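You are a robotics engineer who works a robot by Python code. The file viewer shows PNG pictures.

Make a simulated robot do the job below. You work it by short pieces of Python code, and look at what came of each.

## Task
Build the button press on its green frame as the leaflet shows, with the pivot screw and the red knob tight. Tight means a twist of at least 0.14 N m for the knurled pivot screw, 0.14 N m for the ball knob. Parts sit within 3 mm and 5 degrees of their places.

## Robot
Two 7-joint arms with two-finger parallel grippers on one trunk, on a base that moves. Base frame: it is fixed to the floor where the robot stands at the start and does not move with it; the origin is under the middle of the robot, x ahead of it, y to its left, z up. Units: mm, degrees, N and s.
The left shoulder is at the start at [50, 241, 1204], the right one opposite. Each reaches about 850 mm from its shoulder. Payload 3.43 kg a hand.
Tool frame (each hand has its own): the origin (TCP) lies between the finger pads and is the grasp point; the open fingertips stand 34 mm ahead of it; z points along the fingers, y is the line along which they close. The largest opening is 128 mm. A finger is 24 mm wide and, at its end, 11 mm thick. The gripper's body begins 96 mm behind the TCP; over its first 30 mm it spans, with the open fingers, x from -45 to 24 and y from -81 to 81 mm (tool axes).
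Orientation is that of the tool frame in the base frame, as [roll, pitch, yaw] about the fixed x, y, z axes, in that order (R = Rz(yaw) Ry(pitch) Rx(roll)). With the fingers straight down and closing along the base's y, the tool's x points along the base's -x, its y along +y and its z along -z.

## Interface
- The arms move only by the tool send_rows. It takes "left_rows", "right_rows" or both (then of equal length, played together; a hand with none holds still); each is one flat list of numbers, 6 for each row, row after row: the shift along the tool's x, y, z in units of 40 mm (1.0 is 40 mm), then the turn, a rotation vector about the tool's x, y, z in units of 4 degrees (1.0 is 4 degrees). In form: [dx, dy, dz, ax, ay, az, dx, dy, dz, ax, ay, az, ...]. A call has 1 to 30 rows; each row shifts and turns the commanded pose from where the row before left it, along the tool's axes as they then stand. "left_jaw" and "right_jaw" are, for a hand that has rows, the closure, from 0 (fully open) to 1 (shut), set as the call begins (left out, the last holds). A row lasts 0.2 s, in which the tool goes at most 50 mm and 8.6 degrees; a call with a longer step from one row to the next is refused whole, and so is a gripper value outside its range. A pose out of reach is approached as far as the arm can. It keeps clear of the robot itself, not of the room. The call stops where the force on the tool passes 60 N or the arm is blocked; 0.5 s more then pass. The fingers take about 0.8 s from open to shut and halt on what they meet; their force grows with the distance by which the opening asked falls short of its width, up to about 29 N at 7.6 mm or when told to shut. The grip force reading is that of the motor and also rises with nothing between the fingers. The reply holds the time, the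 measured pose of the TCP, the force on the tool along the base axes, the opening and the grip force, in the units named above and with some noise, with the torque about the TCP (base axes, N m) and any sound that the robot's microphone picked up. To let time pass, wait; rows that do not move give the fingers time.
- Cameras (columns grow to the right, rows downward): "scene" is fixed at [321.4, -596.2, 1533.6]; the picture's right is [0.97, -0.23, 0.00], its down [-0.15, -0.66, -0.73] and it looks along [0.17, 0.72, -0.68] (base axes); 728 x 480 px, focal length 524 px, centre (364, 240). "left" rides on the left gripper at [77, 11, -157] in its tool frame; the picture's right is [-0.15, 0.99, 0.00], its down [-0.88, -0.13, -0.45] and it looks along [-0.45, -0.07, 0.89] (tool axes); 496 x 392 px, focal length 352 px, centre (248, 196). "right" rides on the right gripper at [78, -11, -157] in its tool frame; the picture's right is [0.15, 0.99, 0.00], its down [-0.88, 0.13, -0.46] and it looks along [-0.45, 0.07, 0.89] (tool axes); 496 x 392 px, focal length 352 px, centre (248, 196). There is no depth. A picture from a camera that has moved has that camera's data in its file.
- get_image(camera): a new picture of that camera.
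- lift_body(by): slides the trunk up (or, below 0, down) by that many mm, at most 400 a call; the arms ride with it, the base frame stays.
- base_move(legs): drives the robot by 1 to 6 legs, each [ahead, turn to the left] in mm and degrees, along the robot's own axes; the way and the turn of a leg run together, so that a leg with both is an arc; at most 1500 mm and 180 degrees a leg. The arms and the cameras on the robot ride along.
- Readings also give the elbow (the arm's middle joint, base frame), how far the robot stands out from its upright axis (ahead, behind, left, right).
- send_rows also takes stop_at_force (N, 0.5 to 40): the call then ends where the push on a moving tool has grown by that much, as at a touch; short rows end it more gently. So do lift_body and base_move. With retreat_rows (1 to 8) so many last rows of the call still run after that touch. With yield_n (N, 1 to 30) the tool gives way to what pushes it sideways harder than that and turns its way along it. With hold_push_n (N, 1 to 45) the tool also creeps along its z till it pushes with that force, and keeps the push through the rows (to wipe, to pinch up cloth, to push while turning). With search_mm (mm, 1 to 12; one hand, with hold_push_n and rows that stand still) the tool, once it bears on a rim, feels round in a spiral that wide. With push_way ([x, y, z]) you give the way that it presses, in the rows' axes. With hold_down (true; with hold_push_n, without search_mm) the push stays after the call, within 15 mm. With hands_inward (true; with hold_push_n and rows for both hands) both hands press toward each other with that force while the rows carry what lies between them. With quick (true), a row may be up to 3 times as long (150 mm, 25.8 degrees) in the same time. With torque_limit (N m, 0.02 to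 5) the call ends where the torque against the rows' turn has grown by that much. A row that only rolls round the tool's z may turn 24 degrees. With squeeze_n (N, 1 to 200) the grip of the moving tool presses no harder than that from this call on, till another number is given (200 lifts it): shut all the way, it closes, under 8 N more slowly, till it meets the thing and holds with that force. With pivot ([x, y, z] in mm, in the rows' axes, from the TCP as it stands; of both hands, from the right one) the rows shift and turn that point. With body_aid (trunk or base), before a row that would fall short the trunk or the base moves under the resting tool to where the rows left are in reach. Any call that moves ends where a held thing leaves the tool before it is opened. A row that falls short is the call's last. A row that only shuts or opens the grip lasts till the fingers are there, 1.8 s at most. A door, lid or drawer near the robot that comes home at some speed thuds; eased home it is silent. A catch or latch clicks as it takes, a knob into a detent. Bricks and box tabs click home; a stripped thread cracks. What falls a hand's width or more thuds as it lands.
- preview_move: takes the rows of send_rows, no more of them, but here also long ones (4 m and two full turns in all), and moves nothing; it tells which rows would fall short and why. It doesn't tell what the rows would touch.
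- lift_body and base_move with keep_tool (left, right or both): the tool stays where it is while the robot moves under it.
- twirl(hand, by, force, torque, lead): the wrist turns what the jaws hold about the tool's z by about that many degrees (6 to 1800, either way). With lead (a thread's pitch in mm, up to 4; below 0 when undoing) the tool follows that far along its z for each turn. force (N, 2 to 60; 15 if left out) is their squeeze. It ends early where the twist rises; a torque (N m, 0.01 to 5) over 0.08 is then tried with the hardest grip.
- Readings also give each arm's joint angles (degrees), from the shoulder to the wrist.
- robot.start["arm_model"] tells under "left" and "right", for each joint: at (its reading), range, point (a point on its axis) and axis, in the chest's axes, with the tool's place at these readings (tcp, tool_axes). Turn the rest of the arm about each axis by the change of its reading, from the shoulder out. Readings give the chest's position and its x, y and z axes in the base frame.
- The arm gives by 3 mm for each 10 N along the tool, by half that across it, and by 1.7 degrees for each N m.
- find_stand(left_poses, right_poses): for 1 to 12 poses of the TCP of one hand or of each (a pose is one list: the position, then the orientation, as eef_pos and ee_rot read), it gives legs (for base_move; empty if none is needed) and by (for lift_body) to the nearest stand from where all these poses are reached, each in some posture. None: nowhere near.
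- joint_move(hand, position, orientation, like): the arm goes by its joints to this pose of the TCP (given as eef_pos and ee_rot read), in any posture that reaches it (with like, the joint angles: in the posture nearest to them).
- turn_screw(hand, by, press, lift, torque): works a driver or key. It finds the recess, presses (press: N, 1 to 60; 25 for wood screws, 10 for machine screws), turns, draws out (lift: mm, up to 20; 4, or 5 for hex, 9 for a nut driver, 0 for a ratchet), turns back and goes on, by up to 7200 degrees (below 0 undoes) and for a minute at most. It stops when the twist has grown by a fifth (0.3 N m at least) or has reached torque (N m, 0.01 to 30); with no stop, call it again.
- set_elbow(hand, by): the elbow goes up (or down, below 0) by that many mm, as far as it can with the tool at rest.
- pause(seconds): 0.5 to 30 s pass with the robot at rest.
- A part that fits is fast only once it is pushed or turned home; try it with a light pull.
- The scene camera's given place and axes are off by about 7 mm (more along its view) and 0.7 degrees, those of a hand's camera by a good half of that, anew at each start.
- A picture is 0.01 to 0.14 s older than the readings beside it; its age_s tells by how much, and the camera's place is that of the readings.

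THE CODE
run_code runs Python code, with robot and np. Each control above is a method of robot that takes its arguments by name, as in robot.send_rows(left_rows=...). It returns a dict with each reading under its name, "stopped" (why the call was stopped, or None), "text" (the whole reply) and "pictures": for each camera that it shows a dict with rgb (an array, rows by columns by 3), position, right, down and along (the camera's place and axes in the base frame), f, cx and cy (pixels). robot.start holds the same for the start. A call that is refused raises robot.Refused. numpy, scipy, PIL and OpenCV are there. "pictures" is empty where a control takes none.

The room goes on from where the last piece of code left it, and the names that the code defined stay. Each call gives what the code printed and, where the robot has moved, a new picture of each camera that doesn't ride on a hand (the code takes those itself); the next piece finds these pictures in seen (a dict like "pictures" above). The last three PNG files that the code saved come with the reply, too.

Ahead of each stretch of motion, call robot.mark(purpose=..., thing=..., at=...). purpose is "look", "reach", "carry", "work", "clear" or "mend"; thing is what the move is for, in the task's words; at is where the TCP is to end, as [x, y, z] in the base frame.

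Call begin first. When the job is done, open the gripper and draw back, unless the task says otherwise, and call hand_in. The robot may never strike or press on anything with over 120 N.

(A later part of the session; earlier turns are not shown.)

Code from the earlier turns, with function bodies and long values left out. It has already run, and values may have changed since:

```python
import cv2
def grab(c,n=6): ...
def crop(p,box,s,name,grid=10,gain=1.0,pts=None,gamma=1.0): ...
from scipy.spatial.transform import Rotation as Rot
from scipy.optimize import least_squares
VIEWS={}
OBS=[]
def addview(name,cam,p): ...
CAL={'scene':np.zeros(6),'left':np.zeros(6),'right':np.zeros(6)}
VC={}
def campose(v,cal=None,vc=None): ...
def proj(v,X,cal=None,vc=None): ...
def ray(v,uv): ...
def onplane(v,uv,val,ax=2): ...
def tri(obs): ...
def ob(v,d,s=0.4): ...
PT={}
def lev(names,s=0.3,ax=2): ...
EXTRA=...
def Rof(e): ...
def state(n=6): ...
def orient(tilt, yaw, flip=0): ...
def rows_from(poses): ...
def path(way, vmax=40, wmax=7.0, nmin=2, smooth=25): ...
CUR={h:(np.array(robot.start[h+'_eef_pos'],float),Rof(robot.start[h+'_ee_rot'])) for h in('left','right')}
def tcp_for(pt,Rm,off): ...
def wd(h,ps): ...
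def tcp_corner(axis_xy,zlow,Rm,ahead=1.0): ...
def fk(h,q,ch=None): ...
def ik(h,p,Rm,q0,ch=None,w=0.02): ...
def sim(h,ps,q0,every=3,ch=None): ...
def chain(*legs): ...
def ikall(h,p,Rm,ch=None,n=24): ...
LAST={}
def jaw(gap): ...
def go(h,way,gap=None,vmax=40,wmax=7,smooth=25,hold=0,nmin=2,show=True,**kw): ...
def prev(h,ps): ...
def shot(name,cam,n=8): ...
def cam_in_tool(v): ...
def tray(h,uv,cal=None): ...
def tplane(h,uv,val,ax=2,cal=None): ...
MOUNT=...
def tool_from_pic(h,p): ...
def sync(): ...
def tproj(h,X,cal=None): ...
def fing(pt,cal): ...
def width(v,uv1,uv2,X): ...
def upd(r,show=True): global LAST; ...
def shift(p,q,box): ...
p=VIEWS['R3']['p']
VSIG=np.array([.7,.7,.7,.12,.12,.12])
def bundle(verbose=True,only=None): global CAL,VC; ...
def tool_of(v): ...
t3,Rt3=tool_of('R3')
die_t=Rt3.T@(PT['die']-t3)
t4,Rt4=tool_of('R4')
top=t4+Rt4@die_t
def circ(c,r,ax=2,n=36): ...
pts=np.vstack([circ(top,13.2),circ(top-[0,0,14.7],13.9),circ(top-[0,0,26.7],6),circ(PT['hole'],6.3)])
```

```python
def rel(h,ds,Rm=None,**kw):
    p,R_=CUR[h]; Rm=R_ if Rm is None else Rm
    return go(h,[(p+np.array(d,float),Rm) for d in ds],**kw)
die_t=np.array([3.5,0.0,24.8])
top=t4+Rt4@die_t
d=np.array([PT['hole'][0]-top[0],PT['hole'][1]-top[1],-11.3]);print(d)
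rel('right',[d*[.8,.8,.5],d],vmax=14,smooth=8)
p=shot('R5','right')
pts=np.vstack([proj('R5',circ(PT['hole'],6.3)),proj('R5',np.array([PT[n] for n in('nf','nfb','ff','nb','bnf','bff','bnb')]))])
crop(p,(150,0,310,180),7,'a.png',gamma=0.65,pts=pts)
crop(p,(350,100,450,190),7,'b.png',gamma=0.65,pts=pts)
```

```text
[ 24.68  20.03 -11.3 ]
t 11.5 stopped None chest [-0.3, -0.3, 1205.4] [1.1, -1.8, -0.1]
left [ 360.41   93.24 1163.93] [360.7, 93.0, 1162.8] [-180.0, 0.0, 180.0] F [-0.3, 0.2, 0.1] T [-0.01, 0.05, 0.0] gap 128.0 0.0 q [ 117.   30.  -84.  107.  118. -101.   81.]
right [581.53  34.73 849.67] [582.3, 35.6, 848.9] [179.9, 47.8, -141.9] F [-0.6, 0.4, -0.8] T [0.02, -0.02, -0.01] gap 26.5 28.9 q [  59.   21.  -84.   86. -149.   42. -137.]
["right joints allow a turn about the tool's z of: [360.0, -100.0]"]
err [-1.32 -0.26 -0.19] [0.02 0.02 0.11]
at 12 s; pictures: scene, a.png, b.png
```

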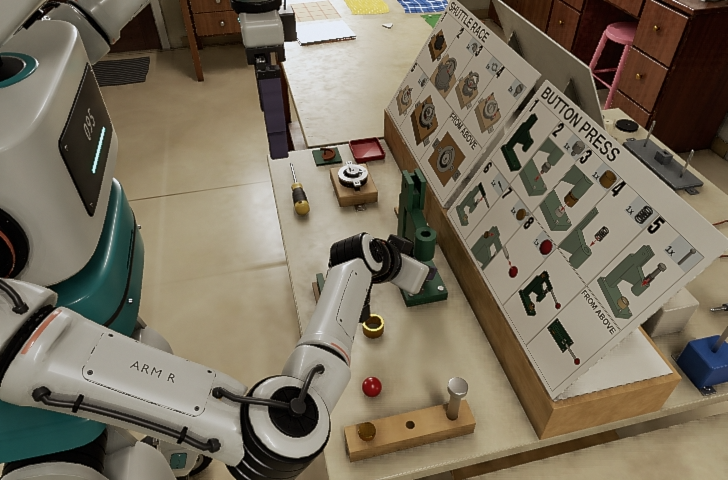

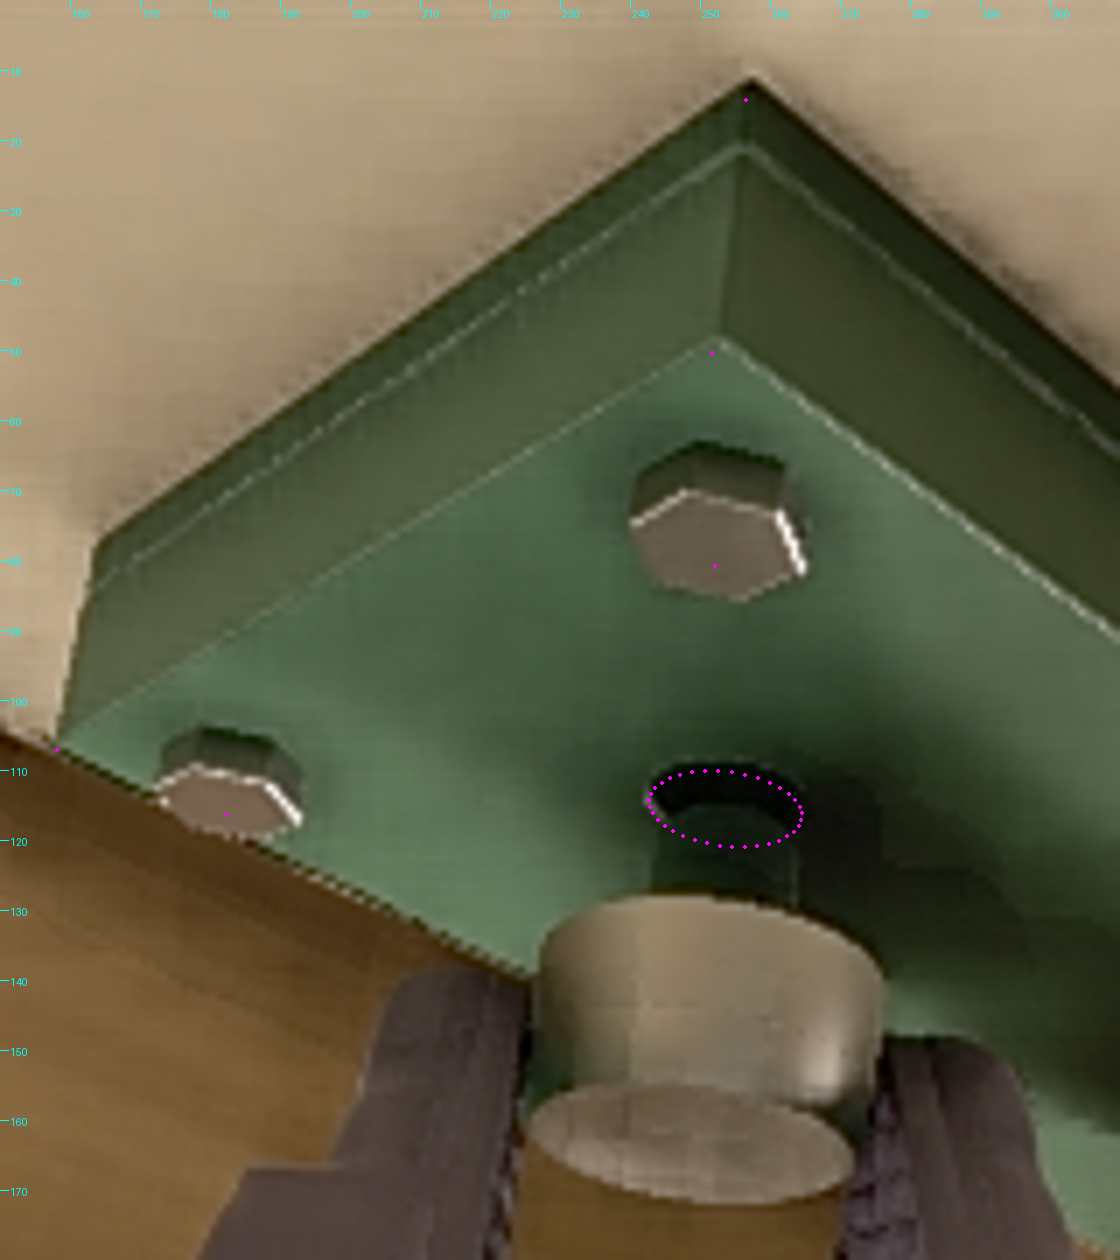

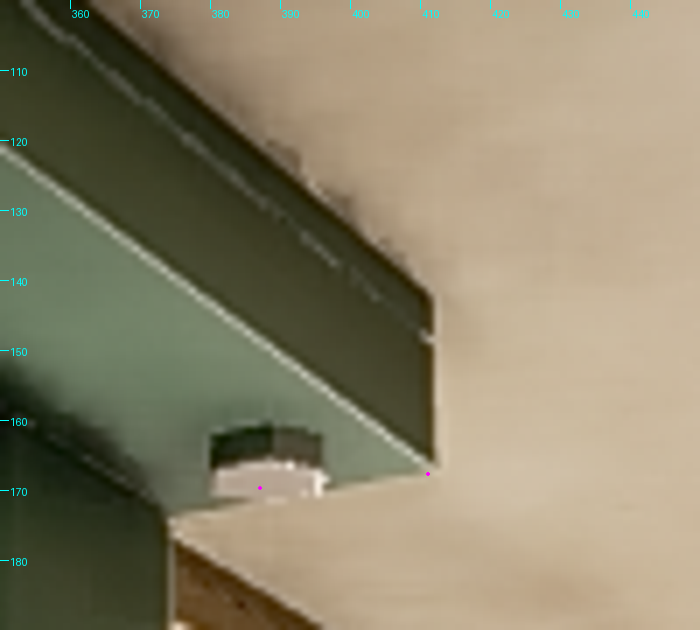

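```python
ob('R5',dict(nf=(252.5,48),nfb=(257.4,10.8),ff=(158,106.3),nb=(412.3,166.5),bnf=(252.5,77.8),bff=(182.6,114.9),bnb=(388,168.6)),0.4)
ob('R5',dict(hole=(253.4,114.3)),0.7)
VSIG=np.array([1,1,1,.12,.12,.12])
bundle(only=['hole','boss','die','nf','bnf'])
for v in('R0','R1','R3','R4','R5'): 
    t,Rt=tool_of(v);print(v,t,Rot.from_matrix(Rt).as_euler('xyz',degrees=True))
t3,Rt3=tool_of('R3');print('die in tool',Rt3.T@(PT['die']-t3))
t5,Rt5=tool_of('R5');top=t5+Rt5@die_t;print(top,PT['hole'])
```

```text
cost 42.978542366787785 {'scene': array([ 6.48, -1.93,  3.72,  0.29,  0.39,  0.53]), 'left': array([-0.91, -3.33,  2.6 ,  0.08, -0.01, -0.06]), 'right': array([ 1.03,  2.08,  2.54,  0.17, -0.23,  0.03])}
{'L0': array([-0.75, -0.23,  0.64,  0.01, -0.03, -0.02]), 'R0': array([-0.35, -0.14, -1.17,  0.  , -0.03,  0.  ]), 'R1': array([ 0.86, -0.35, -0.3 ,  0.05, -0.02,  0.01]), 'R3': array([-0.63,  0.32,  0.46, -0.  , -0.02, -0.  ]), 'R4': array([ 0.58, -0.42, -0.02,  0.01,  0.02, -0.05]), 'R5': array([-0.1 ,  0.53,  0.85,  0.  ,  0.01,  0.03])}
bnf [565.8   16.09 804.97] sd [0.94 0.85 0.87] err S0:0.3 L0:0.1 R0:0.3 R3:1.1 R4:0.3 R5:0.3
boss [594.9   45.09 921.57] sd [0.99 0.91 1.06] err S0:0.3 L0:0.3
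die [ 484.78 -234.8   824.81] sd [0.93 0.76 0.83] err S0:0.3 L0:0.1 R0:0.5 R1:0.3 R3:0.3
hole [594.93  45.07 800.77] sd [0.98 0.91 0.89] err S0:0.2 L0:0.1 R0:0.1 R4:0.2 R5:0.4
nf [555.36   5.16 800.7 ] sd [0.91 0.83 0.87] err S0:0.2 L0:0.6 R0:1.9 R1:0.2 R3:0.1 R4:0.2 R5:0.2
R0 [ 267.78 -145.09 1139.22] [179.89  -0.13 179.89]
R1 [ 452.7  -259.12  890.57] [ 179.92   47.98 -142.05]
R3 [ 472.3  -244.85  844.08] [-179.66   48.13 -141.79]
R4 [557.67  15.29 860.68] [ 179.94   47.78 -141.73]
R5 [582.25  35.37 849.96] [ 179.79   47.78 -141.76]
die in tool [ 3.66  0.32 24.79]
[594.78  45.35 830.71] [594.93  45.07 800.77]
at 12 s; pictures: none, as the robot has not moved
```

```python
def lin(h,d,step=2.0,hold=0,show=True,**kw):
    d=np.array(d,float);n=max(1,int(np.ceil(np.linalg.norm(d)/step)))
    p0=np.array(LAST[h+'_eef_pos'])
    row=list(map(float,CUR[h][1].T@d/n/40))+[0.,0.,0.]
    r=upd(robot.send_rows(**{h+'_rows':row*n+[0.]*6*hold},**kw),show)
    print('moved',np.array(r[h+'_eef_pos'])-p0)
    return r
lin('right',[0.2,-0.3,-17],step=2,stop_at_force=5)
p=shot('R6','right');crop(p,(150,40,330,200),7,'a.png',gamma=0.65)
```

```text
t 13.7 stopped None chest [-0.6, -0.4, 1205.4] [1.1, -1.8, -0.1]
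left [ 360.24   93.23 1164.04] [360.4, 93.0, 1162.9] [-180.0, 0.0, 180.0] F [-0.2, -0.2, -0.4] T [-0.02, 0.01, 0.0] gap 128.0 0.1 q [ 117.   30.  -84.  107.  118. -101.   81.]
right [581.96  36.41 833.05] [581.9, 36.4, 833.1] [179.9, 48.0, -141.8] F [-0.5, -0.2, 1.5] T [0.01, 0.03, 0.01] gap 26.5 28.9 q [  58.   21.  -85.   84. -150.   40. -137.]
["right joints allow a turn about the tool's z of: [360.0, -90.0]"]
moved [ -0.4   0.8 -15.8]
at 14 s; pictures: scene, a.png
```

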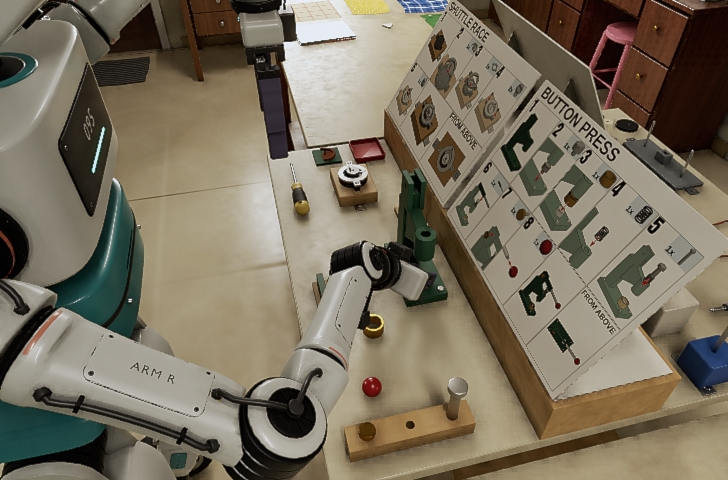

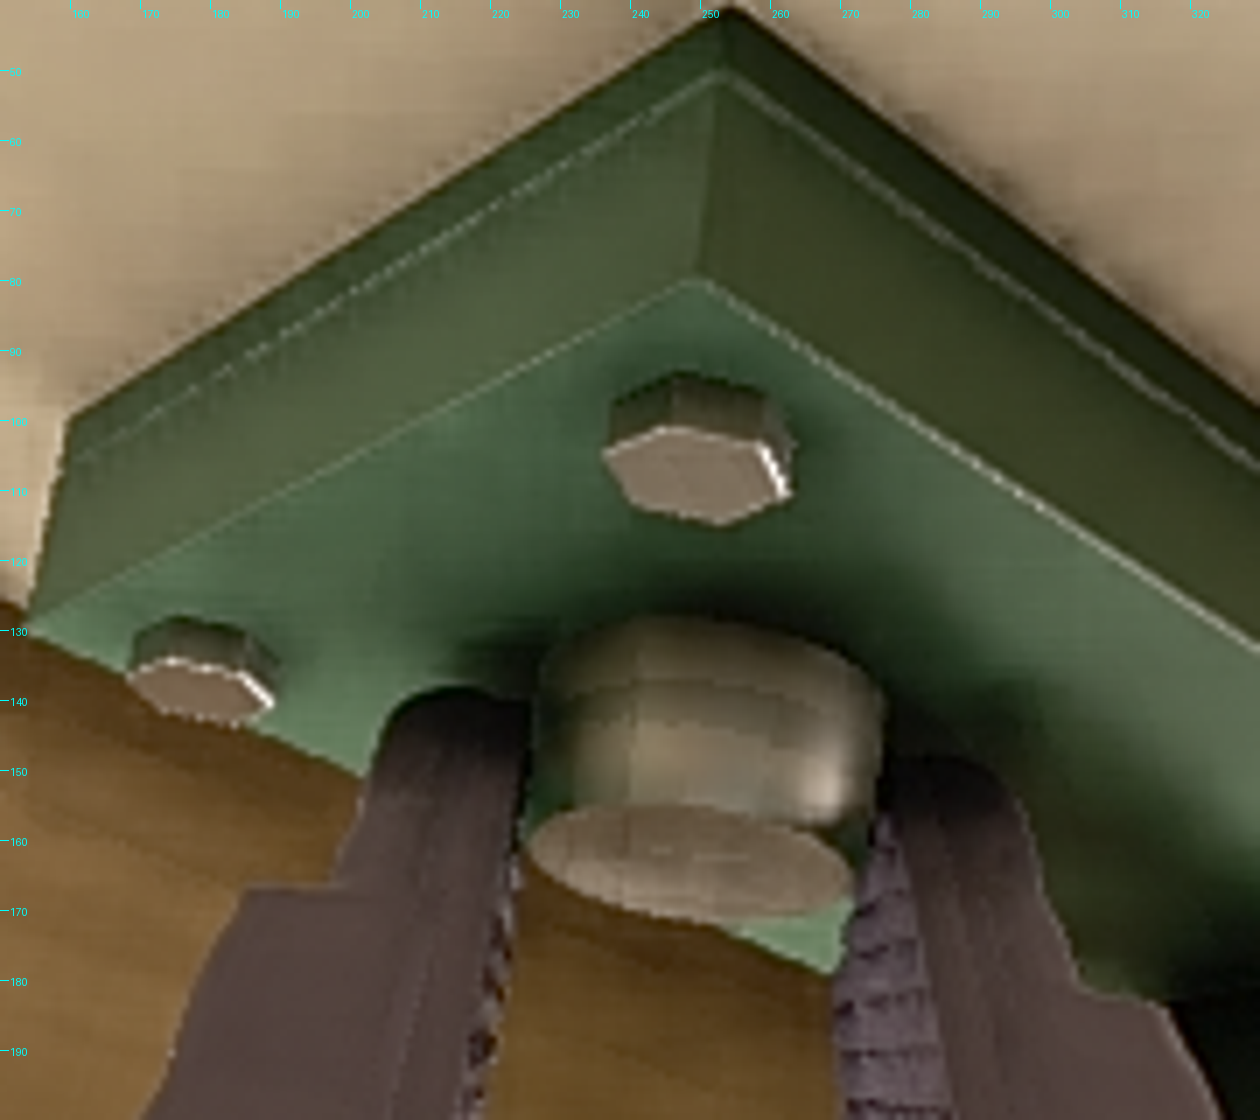

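```python
robot.mark(purpose='work',thing='lower die',at=[582.,36.,832.])
lin('right',[0,0,-1.6],step=0.8,hold=2,stop_at_force=7)
Rr=orient(48,46)
gr=tcp_corner(PT['ring'][:2],786.8,Rr,ahead=2)
prr=gr-Rr[:,2]*14+np.array([0,0,26])
p0,Ra=CUR['right']
way=[(p0-Ra[:,2]*30+[0,0,4],Ra),(prr+[22,22,16],Rr),(prr,Rr)]
a=path([CUR['right']]+way,vmax=30)
gp=tcp_corner(PT['hole'][:2],826,Rr,ahead=2)
b=path([(prr,Rr),(gr,Rr),(gr+[0,0,35],Rr),(gp,Rr),(gp-[0,0,20],Rr)])
prev('right',chain(a,b));sim('right',chain(a,b),LAST['right_joint angles'],4);print(gr,prr)
```

```text
t 14.7 stopped None chest [-0.8, 0.4, 1205.7] [1.1, -1.8, -0.1]
left [ 360.24   92.42 1162.64] [360.1, 92.9, 1162.9] [-180.0, 0.0, 180.0] F [0.08, 0.12, -0.32] T [0.0, 0.02, 0.0] gap 128.0 0.1 q [ 117.   30.  -84.  107.  118. -101.   81.]
right [582.63  36.08 833.67] [581.8, 36.4, 832.9] [-179.8, 48.2, -141.6] F [-0.92, -1.44, 5.22] T [-0.04, -0.12, -0.01] gap 26.5 28.7 q [  58.   21.  -85.   84. -151.   40. -137.]
["right joints allow a turn about the tool's z of: [360.0, -90.0]"]
moved [-0.1  0.  -0.2]
every row is in reach
0 [583.  36. 834.] [  58.   20.  -85.   84. -150.   40. -137.] elb [ 303. -331. 1048.] 0.0
4 [521.  -6. 864.] [  58.   34.  -85.  104. -150.   44. -137.] elb [ 277. -399. 1064.] 0.0
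8 [461. -52. 854.] [  53.   46.  -87.  117. -154.   40. -138.] elb [ 233. -453. 1070.] 0.0
12 [506. -19. 855.] [  58.   38.  -87.  106. -148.   39. -141.] elb [ 267. -416. 1068.] 0.0
16 [582.  31. 838.] [  62.   23.  -89.   83. -137.   33. -149.] elb [ 309. -345. 1069.] 0.0
[468.18 -44.02 818.47] [460.95 -51.5  853.84]
at 15 s; pictures: scene
```

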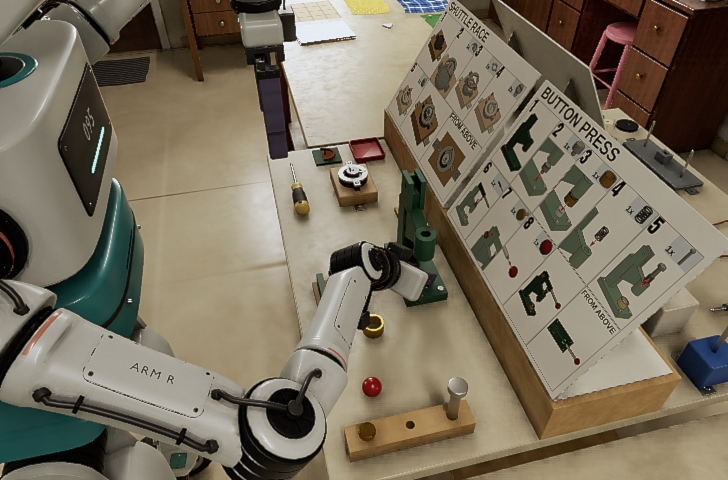

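```python
def sync():
    for h in CUR:
        p,Rm=tool_from_pic(h,robot.get_image(camera=h)['pictures'][h])
        if LAST: p=(p+np.array(LAST[h+'_eef_pos']))/2
        CUR[h]=(p,Rm)
def opn(h,gap,d=(0,0,0),n=3,show=False):
    row=list(map(float,CUR[h][1].T@np.array(d,float)/40))+[0.,0.,0.]
    return upd(robot.send_rows(**{h+'_rows':row+[0.]*6*(n-1),h+'_jaw':jaw(gap)}),show)
robot.mark(purpose='clear',thing='lower die',at=[562.,21.,858.])
r=opn('right',41,(0,0,1.8),3);print(r['right_finger_gap'])
robot.mark(purpose='reach',thing='brass ring',at=list(map(float,gr)))
p0,Ra=CUR['right']
go('right',[(p0-Ra[:,2]*30+[0,0,6],Ra),(prr+[16,16,12],Rr),(gr+[-2,-2,24],Rr),(gr,Rr)],gap=58,vmax=26,smooth=16)
p=shot('R7','right');crop(p,(0,0,496,300),3,'a.png',grid=20,gamma=0.8,pts=[proj('R7',v) for v in PT.values()])
```

```text
41.1
t 17.7 stopped None chest [0.0, -0.1, 1205.7] [1.1, -1.8, -0.1]
left [ 360.48   93.47 1162.8 ] [360.6, 93.0, 1162.8] [-180.0, 0.0, 180.0] F [-0.5, 0.5, -0.1] T [0.01, 0.01, -0.04] gap 128.0 0.1 q [ 117.   30.  -84.  107.  118. -101.   81.]
right [467.83 -42.62 817.63] [467.1, -42.5, 817.2] [-179.8, 48.2, -134.0] F [0.0, -0.1, 0.0] T [0.01, 0.01, -0.03] gap 57.8 0.0 q [  50.   43.  -87.  110. -158.   37. -137.]
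["right joints allow a turn about the tool's z of: [230.0, -50.0]"]
err [-0.35  1.4  -0.84] [-0.05 -0.26 -0.06]
at 18 s; pictures: scene, a.png
```

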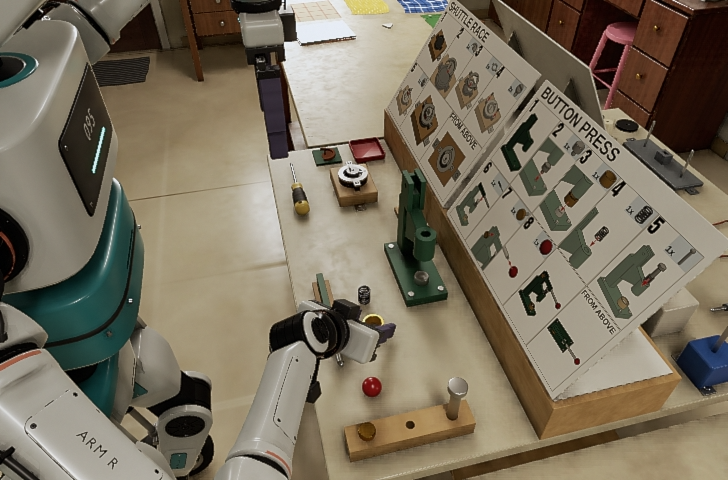

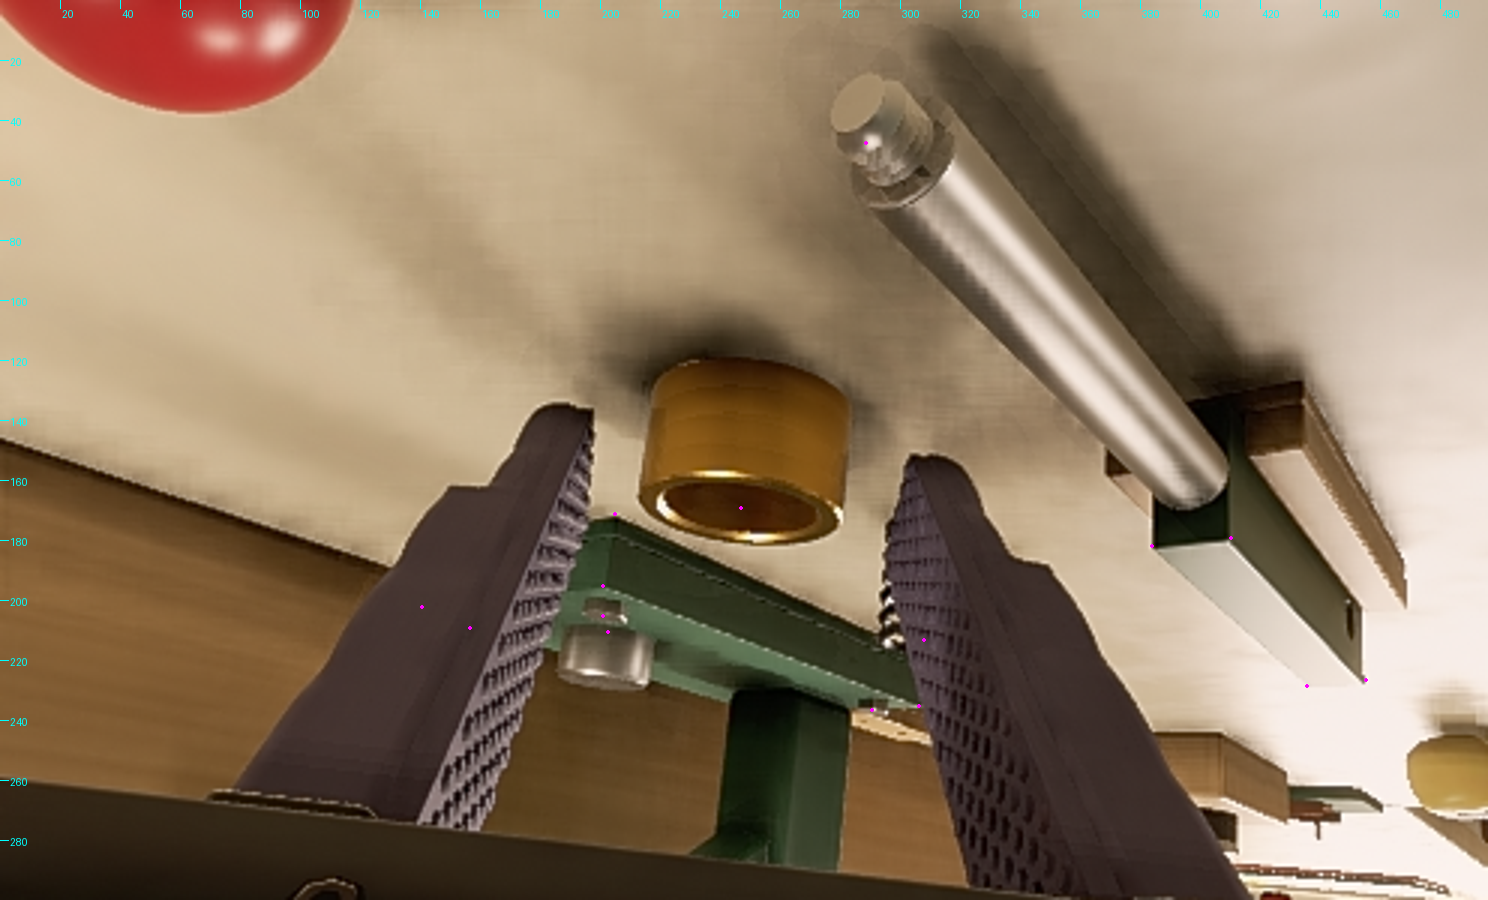

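```python
r=upd(robot.send_rows(right_rows=[0.]*6,right_jaw=1.0))
p=shot('R8','right');crop(p,(170,100,320,245),9,'a.png',gamma=0.7)
crop(p,(360,115,480,240),10,'b.png',gamma=0.7);crop(p,(265,10,335,80),14,'c.png')
```

```text
t 18.9 stopped None chest [0.0, -0.1, 1205.7] [1.1, -1.8, -0.1]
left [ 360.42   93.46 1162.75] [360.6, 93.0, 1162.8] [-180.0, 0.0, 180.0] F [0.24, -0.01, -0.29] T [-0.02, 0.01, 0.0] gap 128.0 0.0 q [ 117.   30.  -84.  107.  118. -101.   81.]
right [466.42 -42.79 817.21] [466.6, -42.2, 817.2] [-179.7, 48.2, -134.0] F [-0.03, -0.07, 0.31] T [-0.01, 0.02, 0.0] gap 36.9 29.1 q [  49.   43.  -87.  110. -159.   37. -136.]
["right joints allow a turn about the tool's z of: [230.0, -50.0]"]
at 19 s; pictures: scene, a.png, b.png, c.png
```

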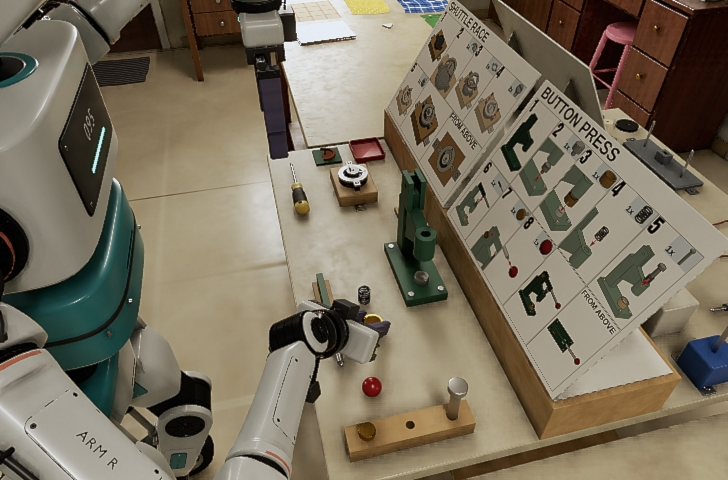

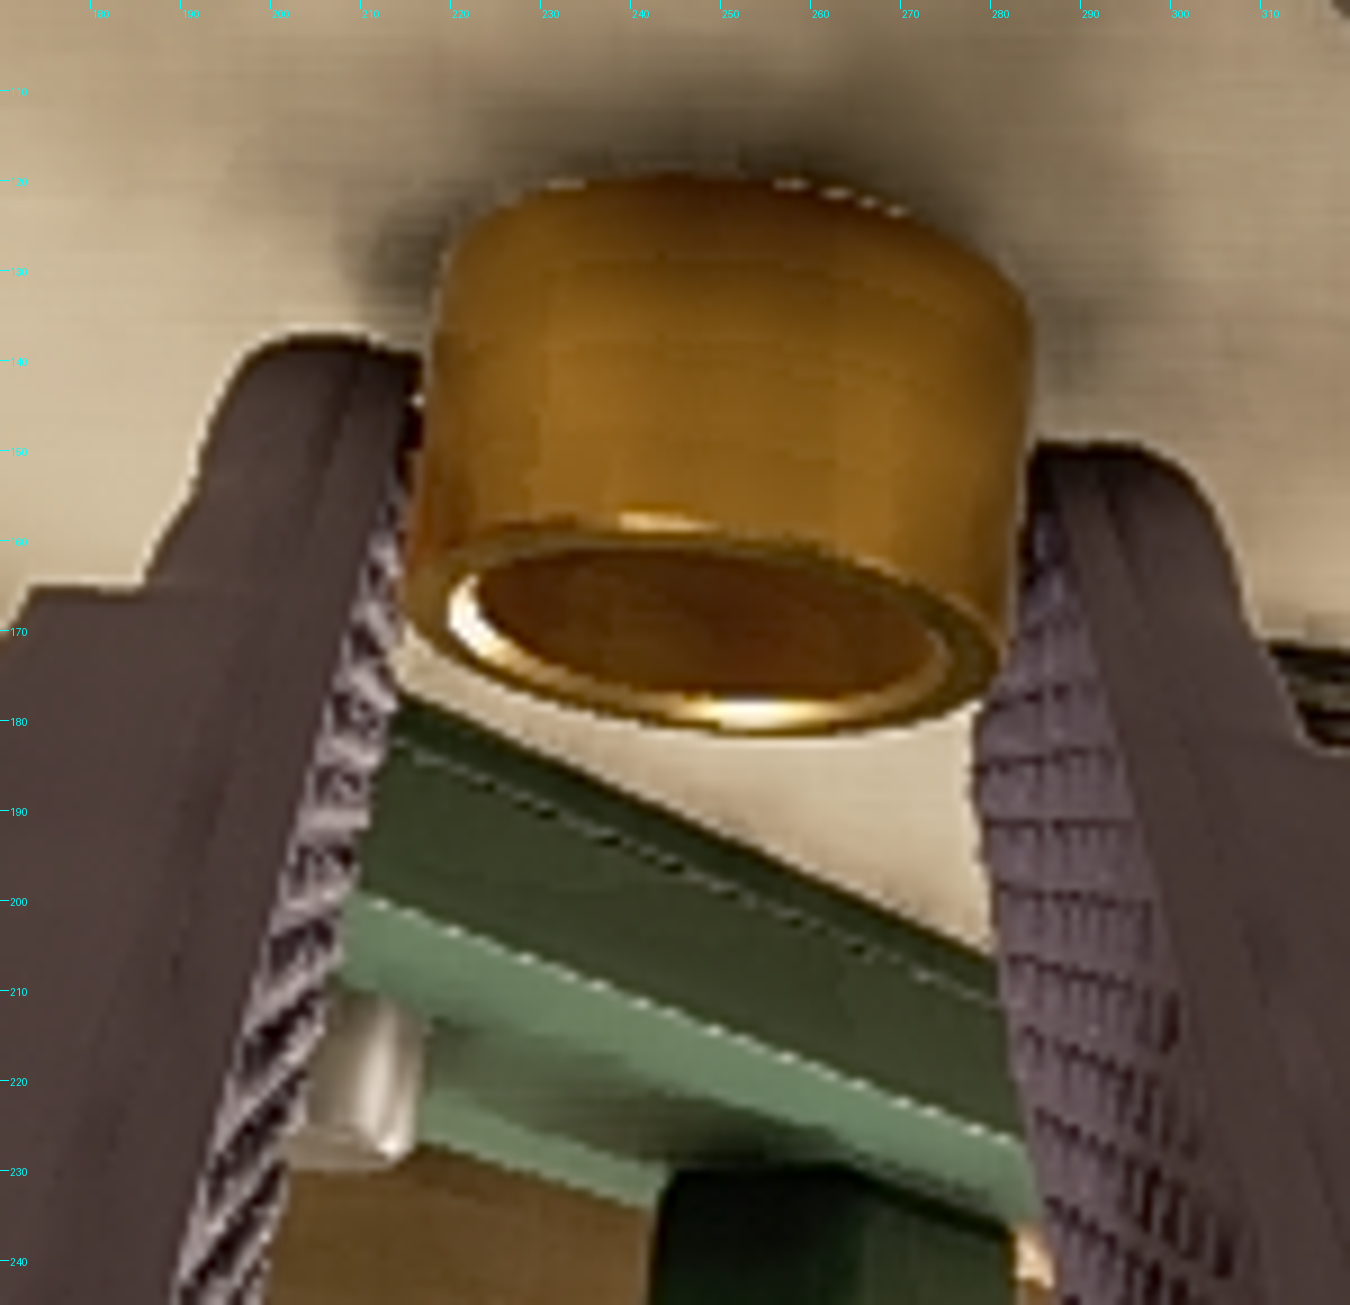

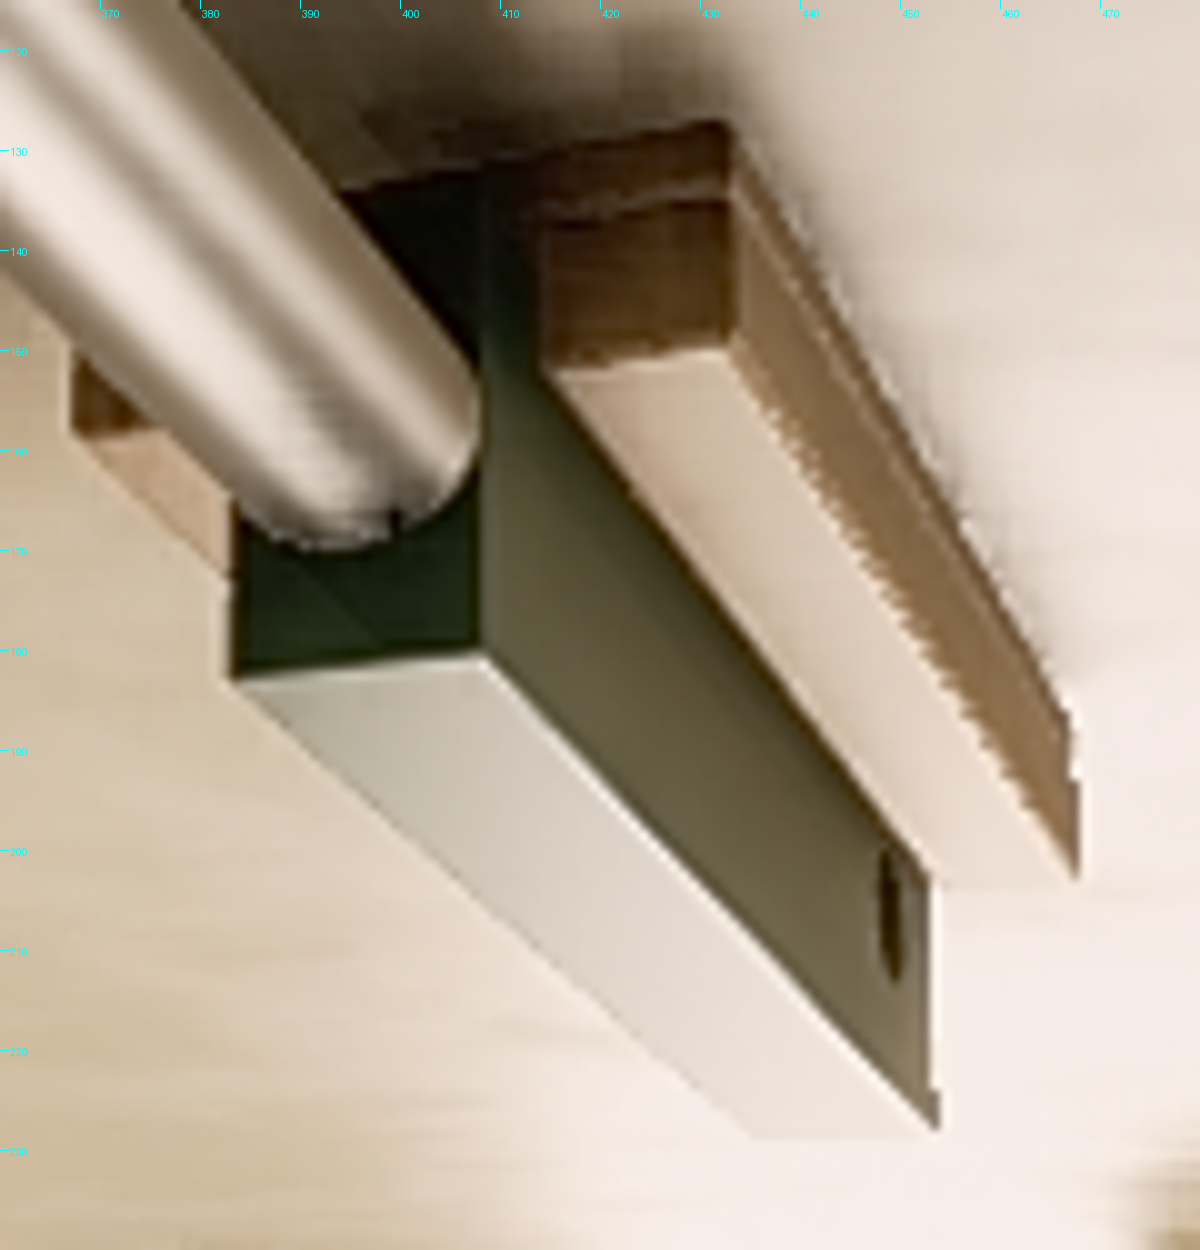

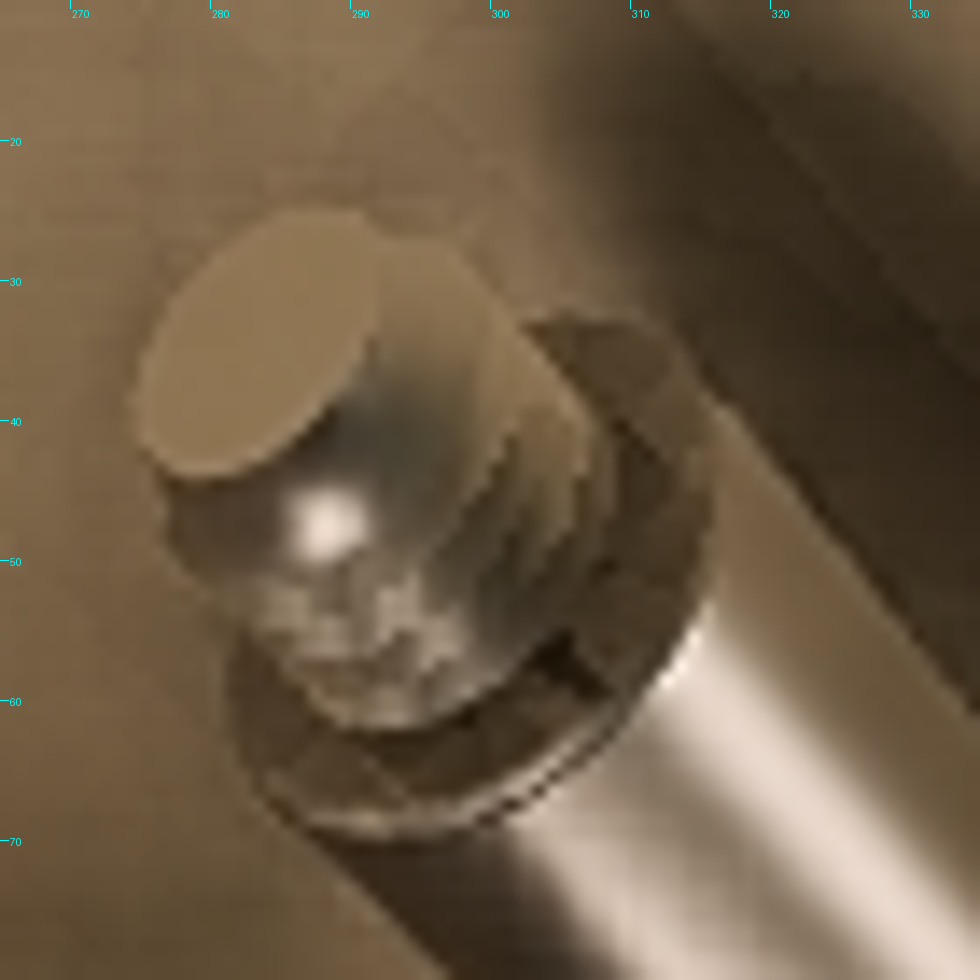

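```python
p=VIEWS['R7']['p'];crop(p,(170,140,320,245),9,'a.png',gamma=0.7)
print(shift(VIEWS['R7']['p'],VIEWS['R8']['p'],(365,120,475,235)),shift(VIEWS['R7']['p'],VIEWS['R8']['p'],(270,15,330,80)),shift(VIEWS['R7']['p'],VIEWS['R8']['p'],(225,186,275,250)),shift(VIEWS['R7']['p'],VIEWS['R8']['p'],(222,150,275,184)))
```

```text
(array([-1.24,  0.14], dtype=float32), 0.9832364011776517) (array([-2.37,  0.12], dtype=float32), 0.9688596505771851) (array([-0.59,  0.04], dtype=float32), 0.9987756331354363) (array([ 1.12, -0.01], dtype=float32), 0.9569724566036599)
at 19 s; pictures: a.png
```

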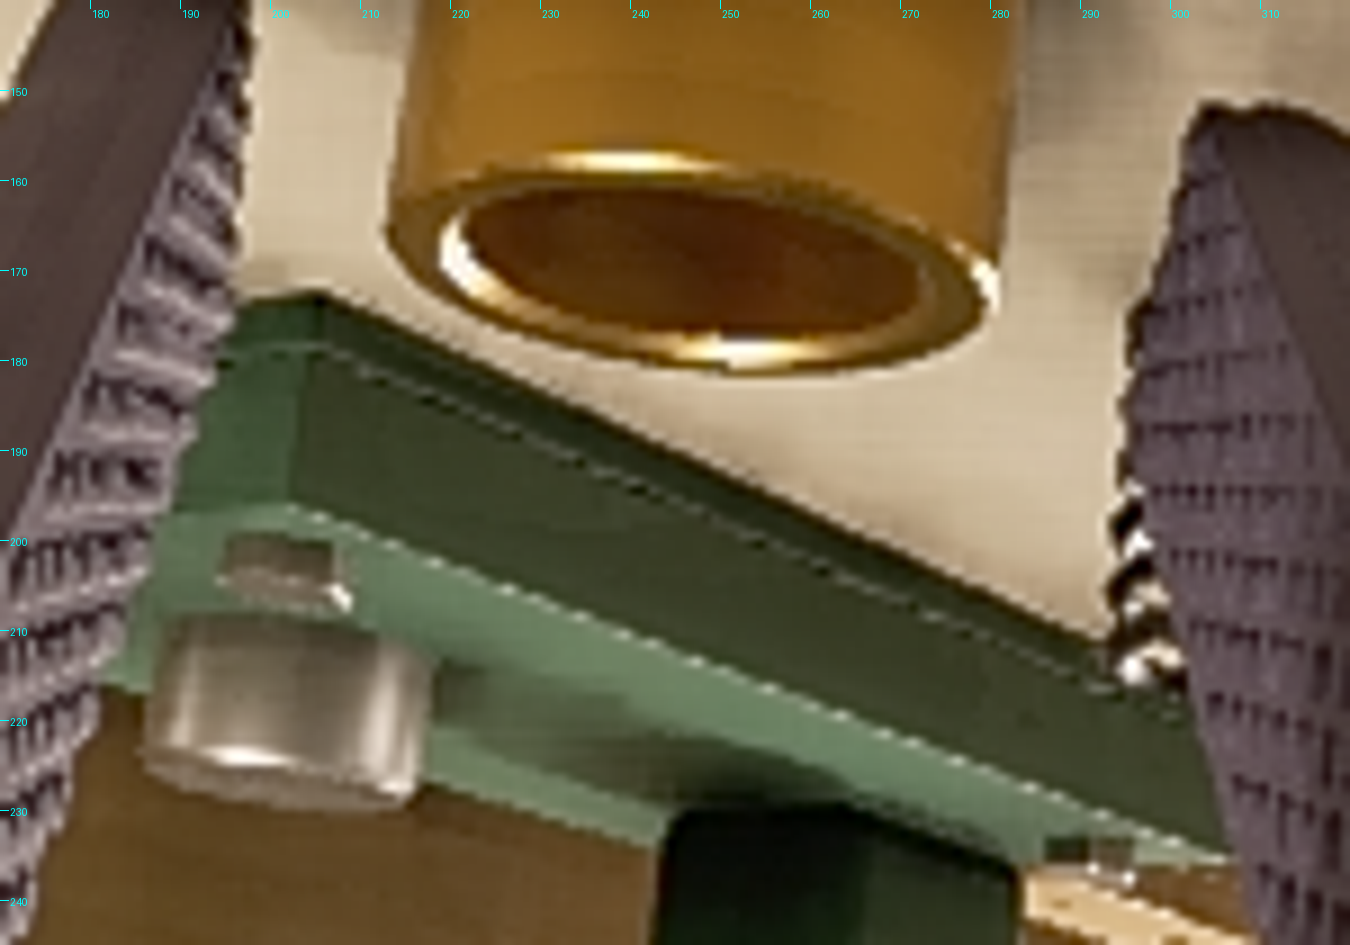

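```python
ob('R7',dict(nfb=(205.5,172.2),nf=(202.2,196),bnf=(201.6,206),bnb=(290.8,237.3),ring=(246.9,169.7),lf1=(409.7,179.9),lf2=(384.3,182.9),lb1=(454.5,227.9),lb2=(436.2,228.5)),0.5)
EXTRA.append(lev(['lf1','lf2','lb1','lb2']))
bundle(only=['hole','ring','lf1','lf2','lb1','lb2','spring'])
t7,Rt7=tool_of('R7');ring_t=Rt7.T@(PT['ring']-t7);print(ring_t,tproj('right',ring_t))
ring_t[1]+=0.65;print(tproj('right',ring_t))
print('lever hole',onplane('R7',(449.9,206.4),PT['lb1'][0],0),'tip',onplane('R7',(285.7,34.3),409.6,0),'shoulder',onplane('R7',(300.8,50.7),409.6,0),'rodbase',onplane('R7',(397.2,156.9),409.6,0),'rail',onplane('R7',(416,152),403.2,0))
t8=t7+Rt7[:,1]*0.6
ringtop=t8+Rt7@ring_t
d=np.array([PT['hole'][0]-ringtop[0],PT['hole'][1]-ringtop[1],(815.5+3.5)-780.9]);print(d)
u=d*[1,1,0]/np.linalg.norm(d[:2])
robot.mark(purpose='carry',thing='brass ring',at=list(map(float,CUR['right'][0]+d-[0,0,18])))
rel('right',[np.array([0,0,14.])+u*2,np.array([0,0,40.])+u*30,d-u*20+[0,0,2],d],vmax=28,smooth=14)
p=shot('R9','right')
pts=np.vstack([proj('R9',circ(PT['hole']+[0,0,14.7],13.9)),proj('R9',np.array([PT[n] for n in('nf','nfb','ff','nb','bnf','bff','bnb')]))])
crop(p,(140,0,320,190),7,'a.png',gamma=0.65,pts=pts)
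crop(p,(330,100,430,190),7,'b.png',gamma=0.65,pts=pts)
```

```text
cost 45.97477584431864 {'scene': array([ 6.45, -1.66,  3.79,  0.31,  0.39,  0.53]), 'left': array([-0.9 , -3.32,  2.61,  0.08, -0.01, -0.06]), 'right': array([ 1.11,  2.13,  2.44,  0.18, -0.25,  0.04])}
{'L0': array([-0.7 , -0.2 ,  0.66,  0.01, -0.03, -0.02]), 'R0': array([-0.27, -0.1 , -1.16, -0.  , -0.01, -0.  ]), 'R1': array([ 0.88, -0.37, -0.16,  0.04, -0.01, -0.  ]), 'R3': array([-0.62,  0.3 ,  0.6 , -0.02, -0.  , -0.01]), 'R4': array([ 0.67, -0.32,  0.12, -0.  ,  0.01, -0.05]), 'R5': array([-0.02,  0.65,  0.99, -0.  ,  0.  ,  0.03]), 'R7': array([-0.14, -0.18, -0.67,  0.04, -0.02,  0.03])}
hole [594.88  45.14 800.9 ] sd [0.93 0.88 0.81] err S0:0.2 L0:0.1 R0:0.1 R4:0.3 R5:0.4
lb1 [403.75 104.55 808.23] sd [0.81 1.07 0.83] err S0:0.2 L0:0.4 R7:0.2
lb2 [415.4  104.7  808.33] sd [0.82 1.07 0.83] err S0:0.1 L0:0.4 R7:0.2
lf1 [403.62  -4.59 808.35] sd [0.74 0.94 0.81] err S0:0.0 L0:1.1 R0:1.4 R1:0.4 R7:0.1
lf2 [415.29  -4.7  808.47] sd [0.74 0.86 0.8 ] err S0:0.4 L0:0.1 R0:0.6 R1:0.2 R7:0.2
ring [481.63 -30.2  801.88] sd [0.81 0.8  0.78] err S0:0.0 L0:0.1 R0:0.1 R1:0.4 R3:0.2 R7:0.3
spring [483.06  41.82 809.49] sd [0.88 1.26 1.03] err S0:0.0 L0:0.3 R0:0.1 R1:0.3 R3:0.4 R4:0.1
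[-0.59 -0.32 24.73] [247.14 169.93]
[248.3  170.09]
lever hole [403.75  90.3  796.43] tip [ 409.6  -103.07  796.63] shoulder [409.6  -94.89 796.47] rodbase [409.6   -3.55 795.49] rail [403.2    4.99 790.65]
[114.14  74.47  38.1 ]
t 20.9 stopped None chest [0.1, 0.0, 1205.7] [1.1, -1.8, -0.1]
left [ 360.54   93.52 1162.76] [360.7, 93.1, 1162.8] [-180.0, 0.0, 180.0] F [0.6, 0.0, 0.4] T [-0.04, 0.02, 0.02] gap 128.0 0.0 q [ 117.   30.  -84.  107.  118. -101.   81.]
right [583.12  29.95 854.88] [582.4, 29.6, 855.5] [-179.7, 48.2, -133.9] F [0.2, -0.6, -0.9] T [-0.02, -0.01, 0.0] gap 36.9 28.8 q [  64.   24.  -89.   85. -137.   34. -148.]
["right joints allow a turn about the tool's z of: [240.0, -90.0]"]
err [ 2.56 -1.74 -0.42] [-0.02  0.   -0.01]
at 21 s; pictures: scene, a.png, b.png
```

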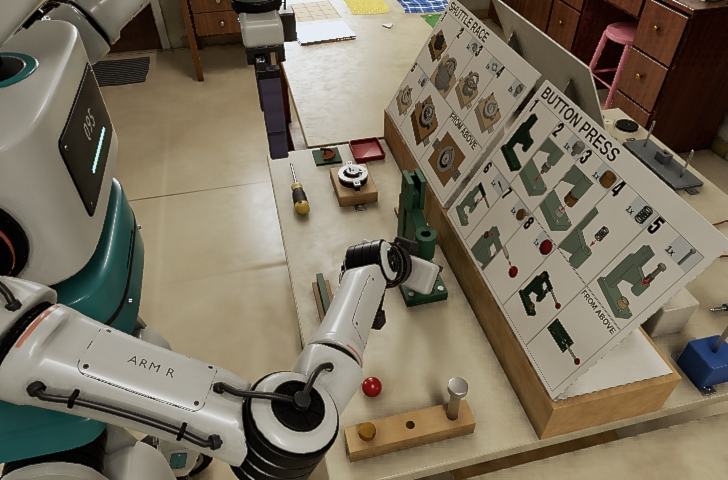

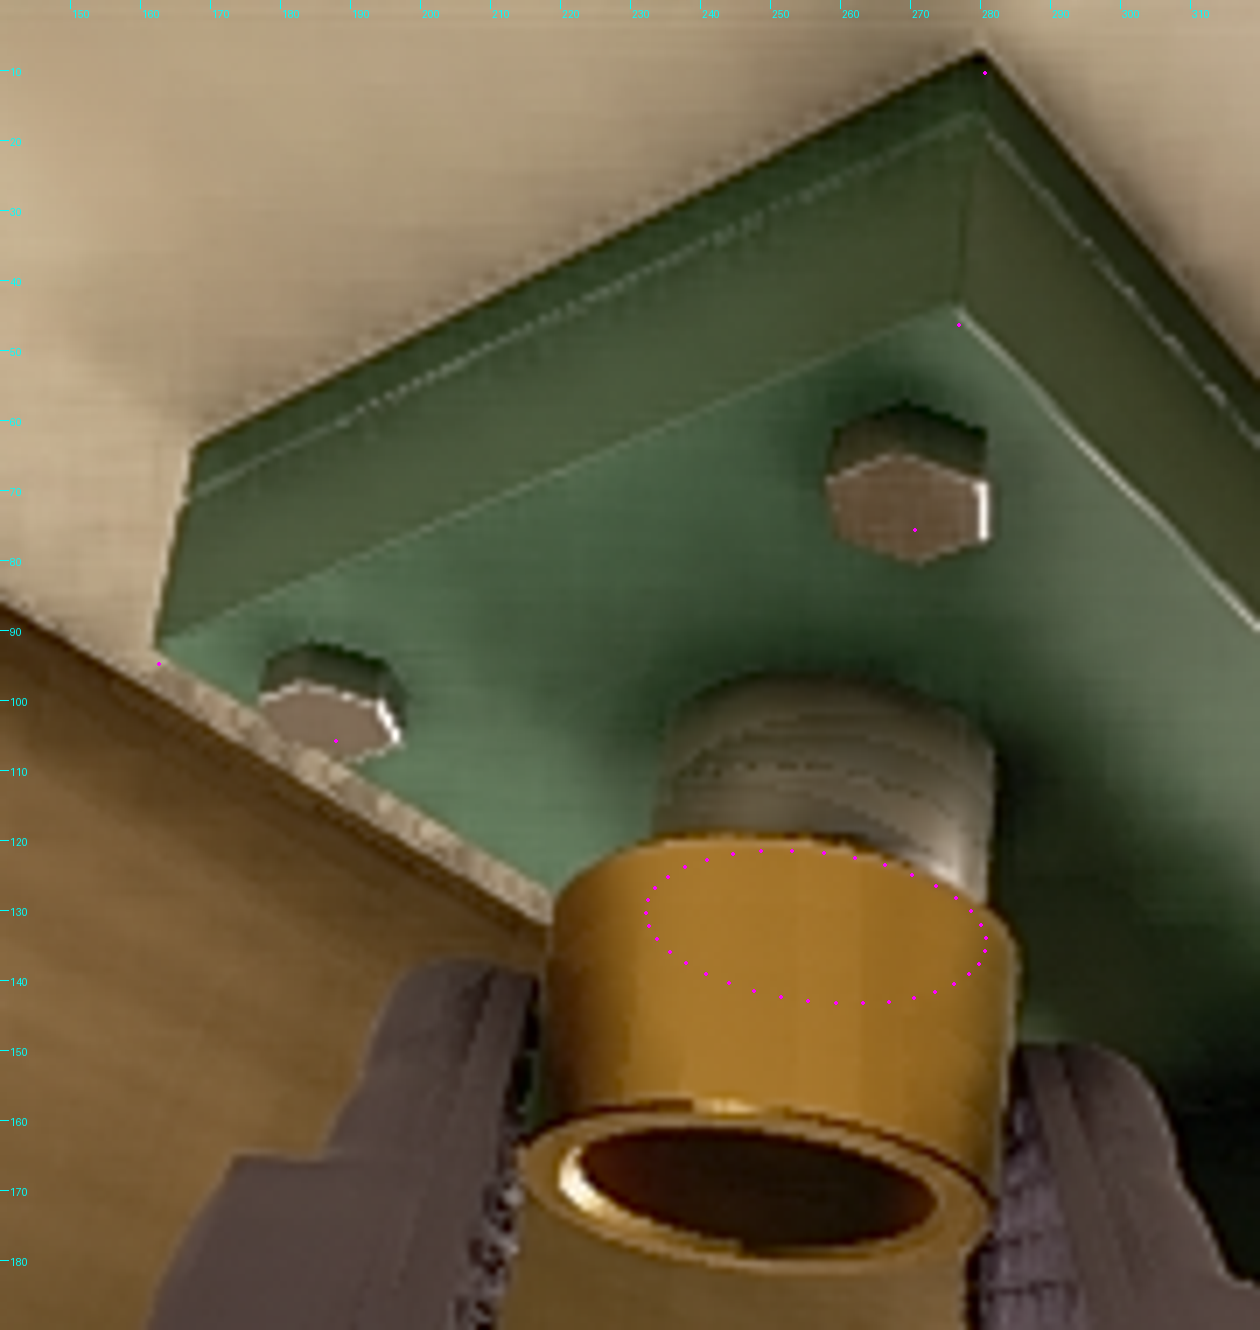

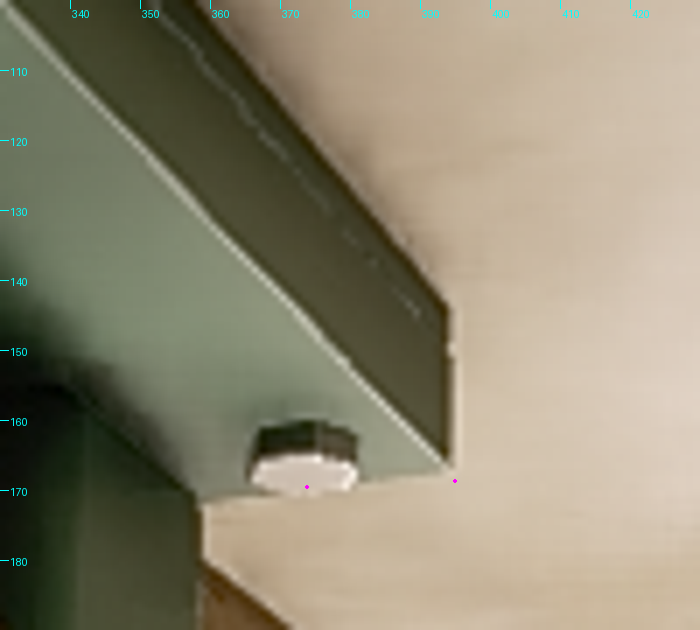

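```python
def pnp(v,d,s=0.4,add=True,extra=None):
    X=np.array([PT[n] for n in d]);U=np.array(list(d.values()),float)
    def f(x):
        r=[((proj(v,X,CAL,{v:x})-U)/s).ravel(),x/np.array([1.3,1.3,1.3,.1,.1,.1])]
        return np.concatenate(r)
    so=least_squares(f,np.zeros(6),loss='soft_l1',f_scale=2);VC[v]=so.x
    print(v,so.x,{n:np.round(e,1).tolist() for n,e in zip(d,proj(v,X)-U)})
    if add: ob(v,d,s)
    return tool_of(v)
t9,Rt9=pnp('R9',dict(nf=(276.9,44),nfb=(280,6.7),ff=(161.9,92.3),nb=(394.4,166.6),bnf=(269.8,72.6),bff=(187,103.3),bnb=(373.3,167.8)))
ring_t=ring_t+[0,0.1,0]
top=t9+Rt9@ring_t;print(t9,top,PT['hole'],tproj('right',ring_t))
pts=np.vstack([circ(top,18.6),circ(top-[0,0,21],18.6),circ(PT['hole']+[0,0,0.5],13.9)])
crop(VIEWS['R9']['p'],(200,85,300,190),11,'a.png',gamma=0.65,pts=proj('R9',pts))
```

```text
R9 [ 0.13  1.08  0.22 -0.07  0.07 -0.  ] {'nf': [-0.6, -0.8], 'nfb': [0.0, 0.5], 'ff': [-0.1, 0.1], 'nb': [0.1, 0.3], 'bnf': [0.3, 0.1], 'bff': [0.2, 0.0], 'bnb': [0.1, -0.2]}
[583.83  31.02 855.42] [596.62  44.83 839.35] [594.88  45.14 800.9 ] [248.48 170.11]
at 21 s; pictures: a.png
```

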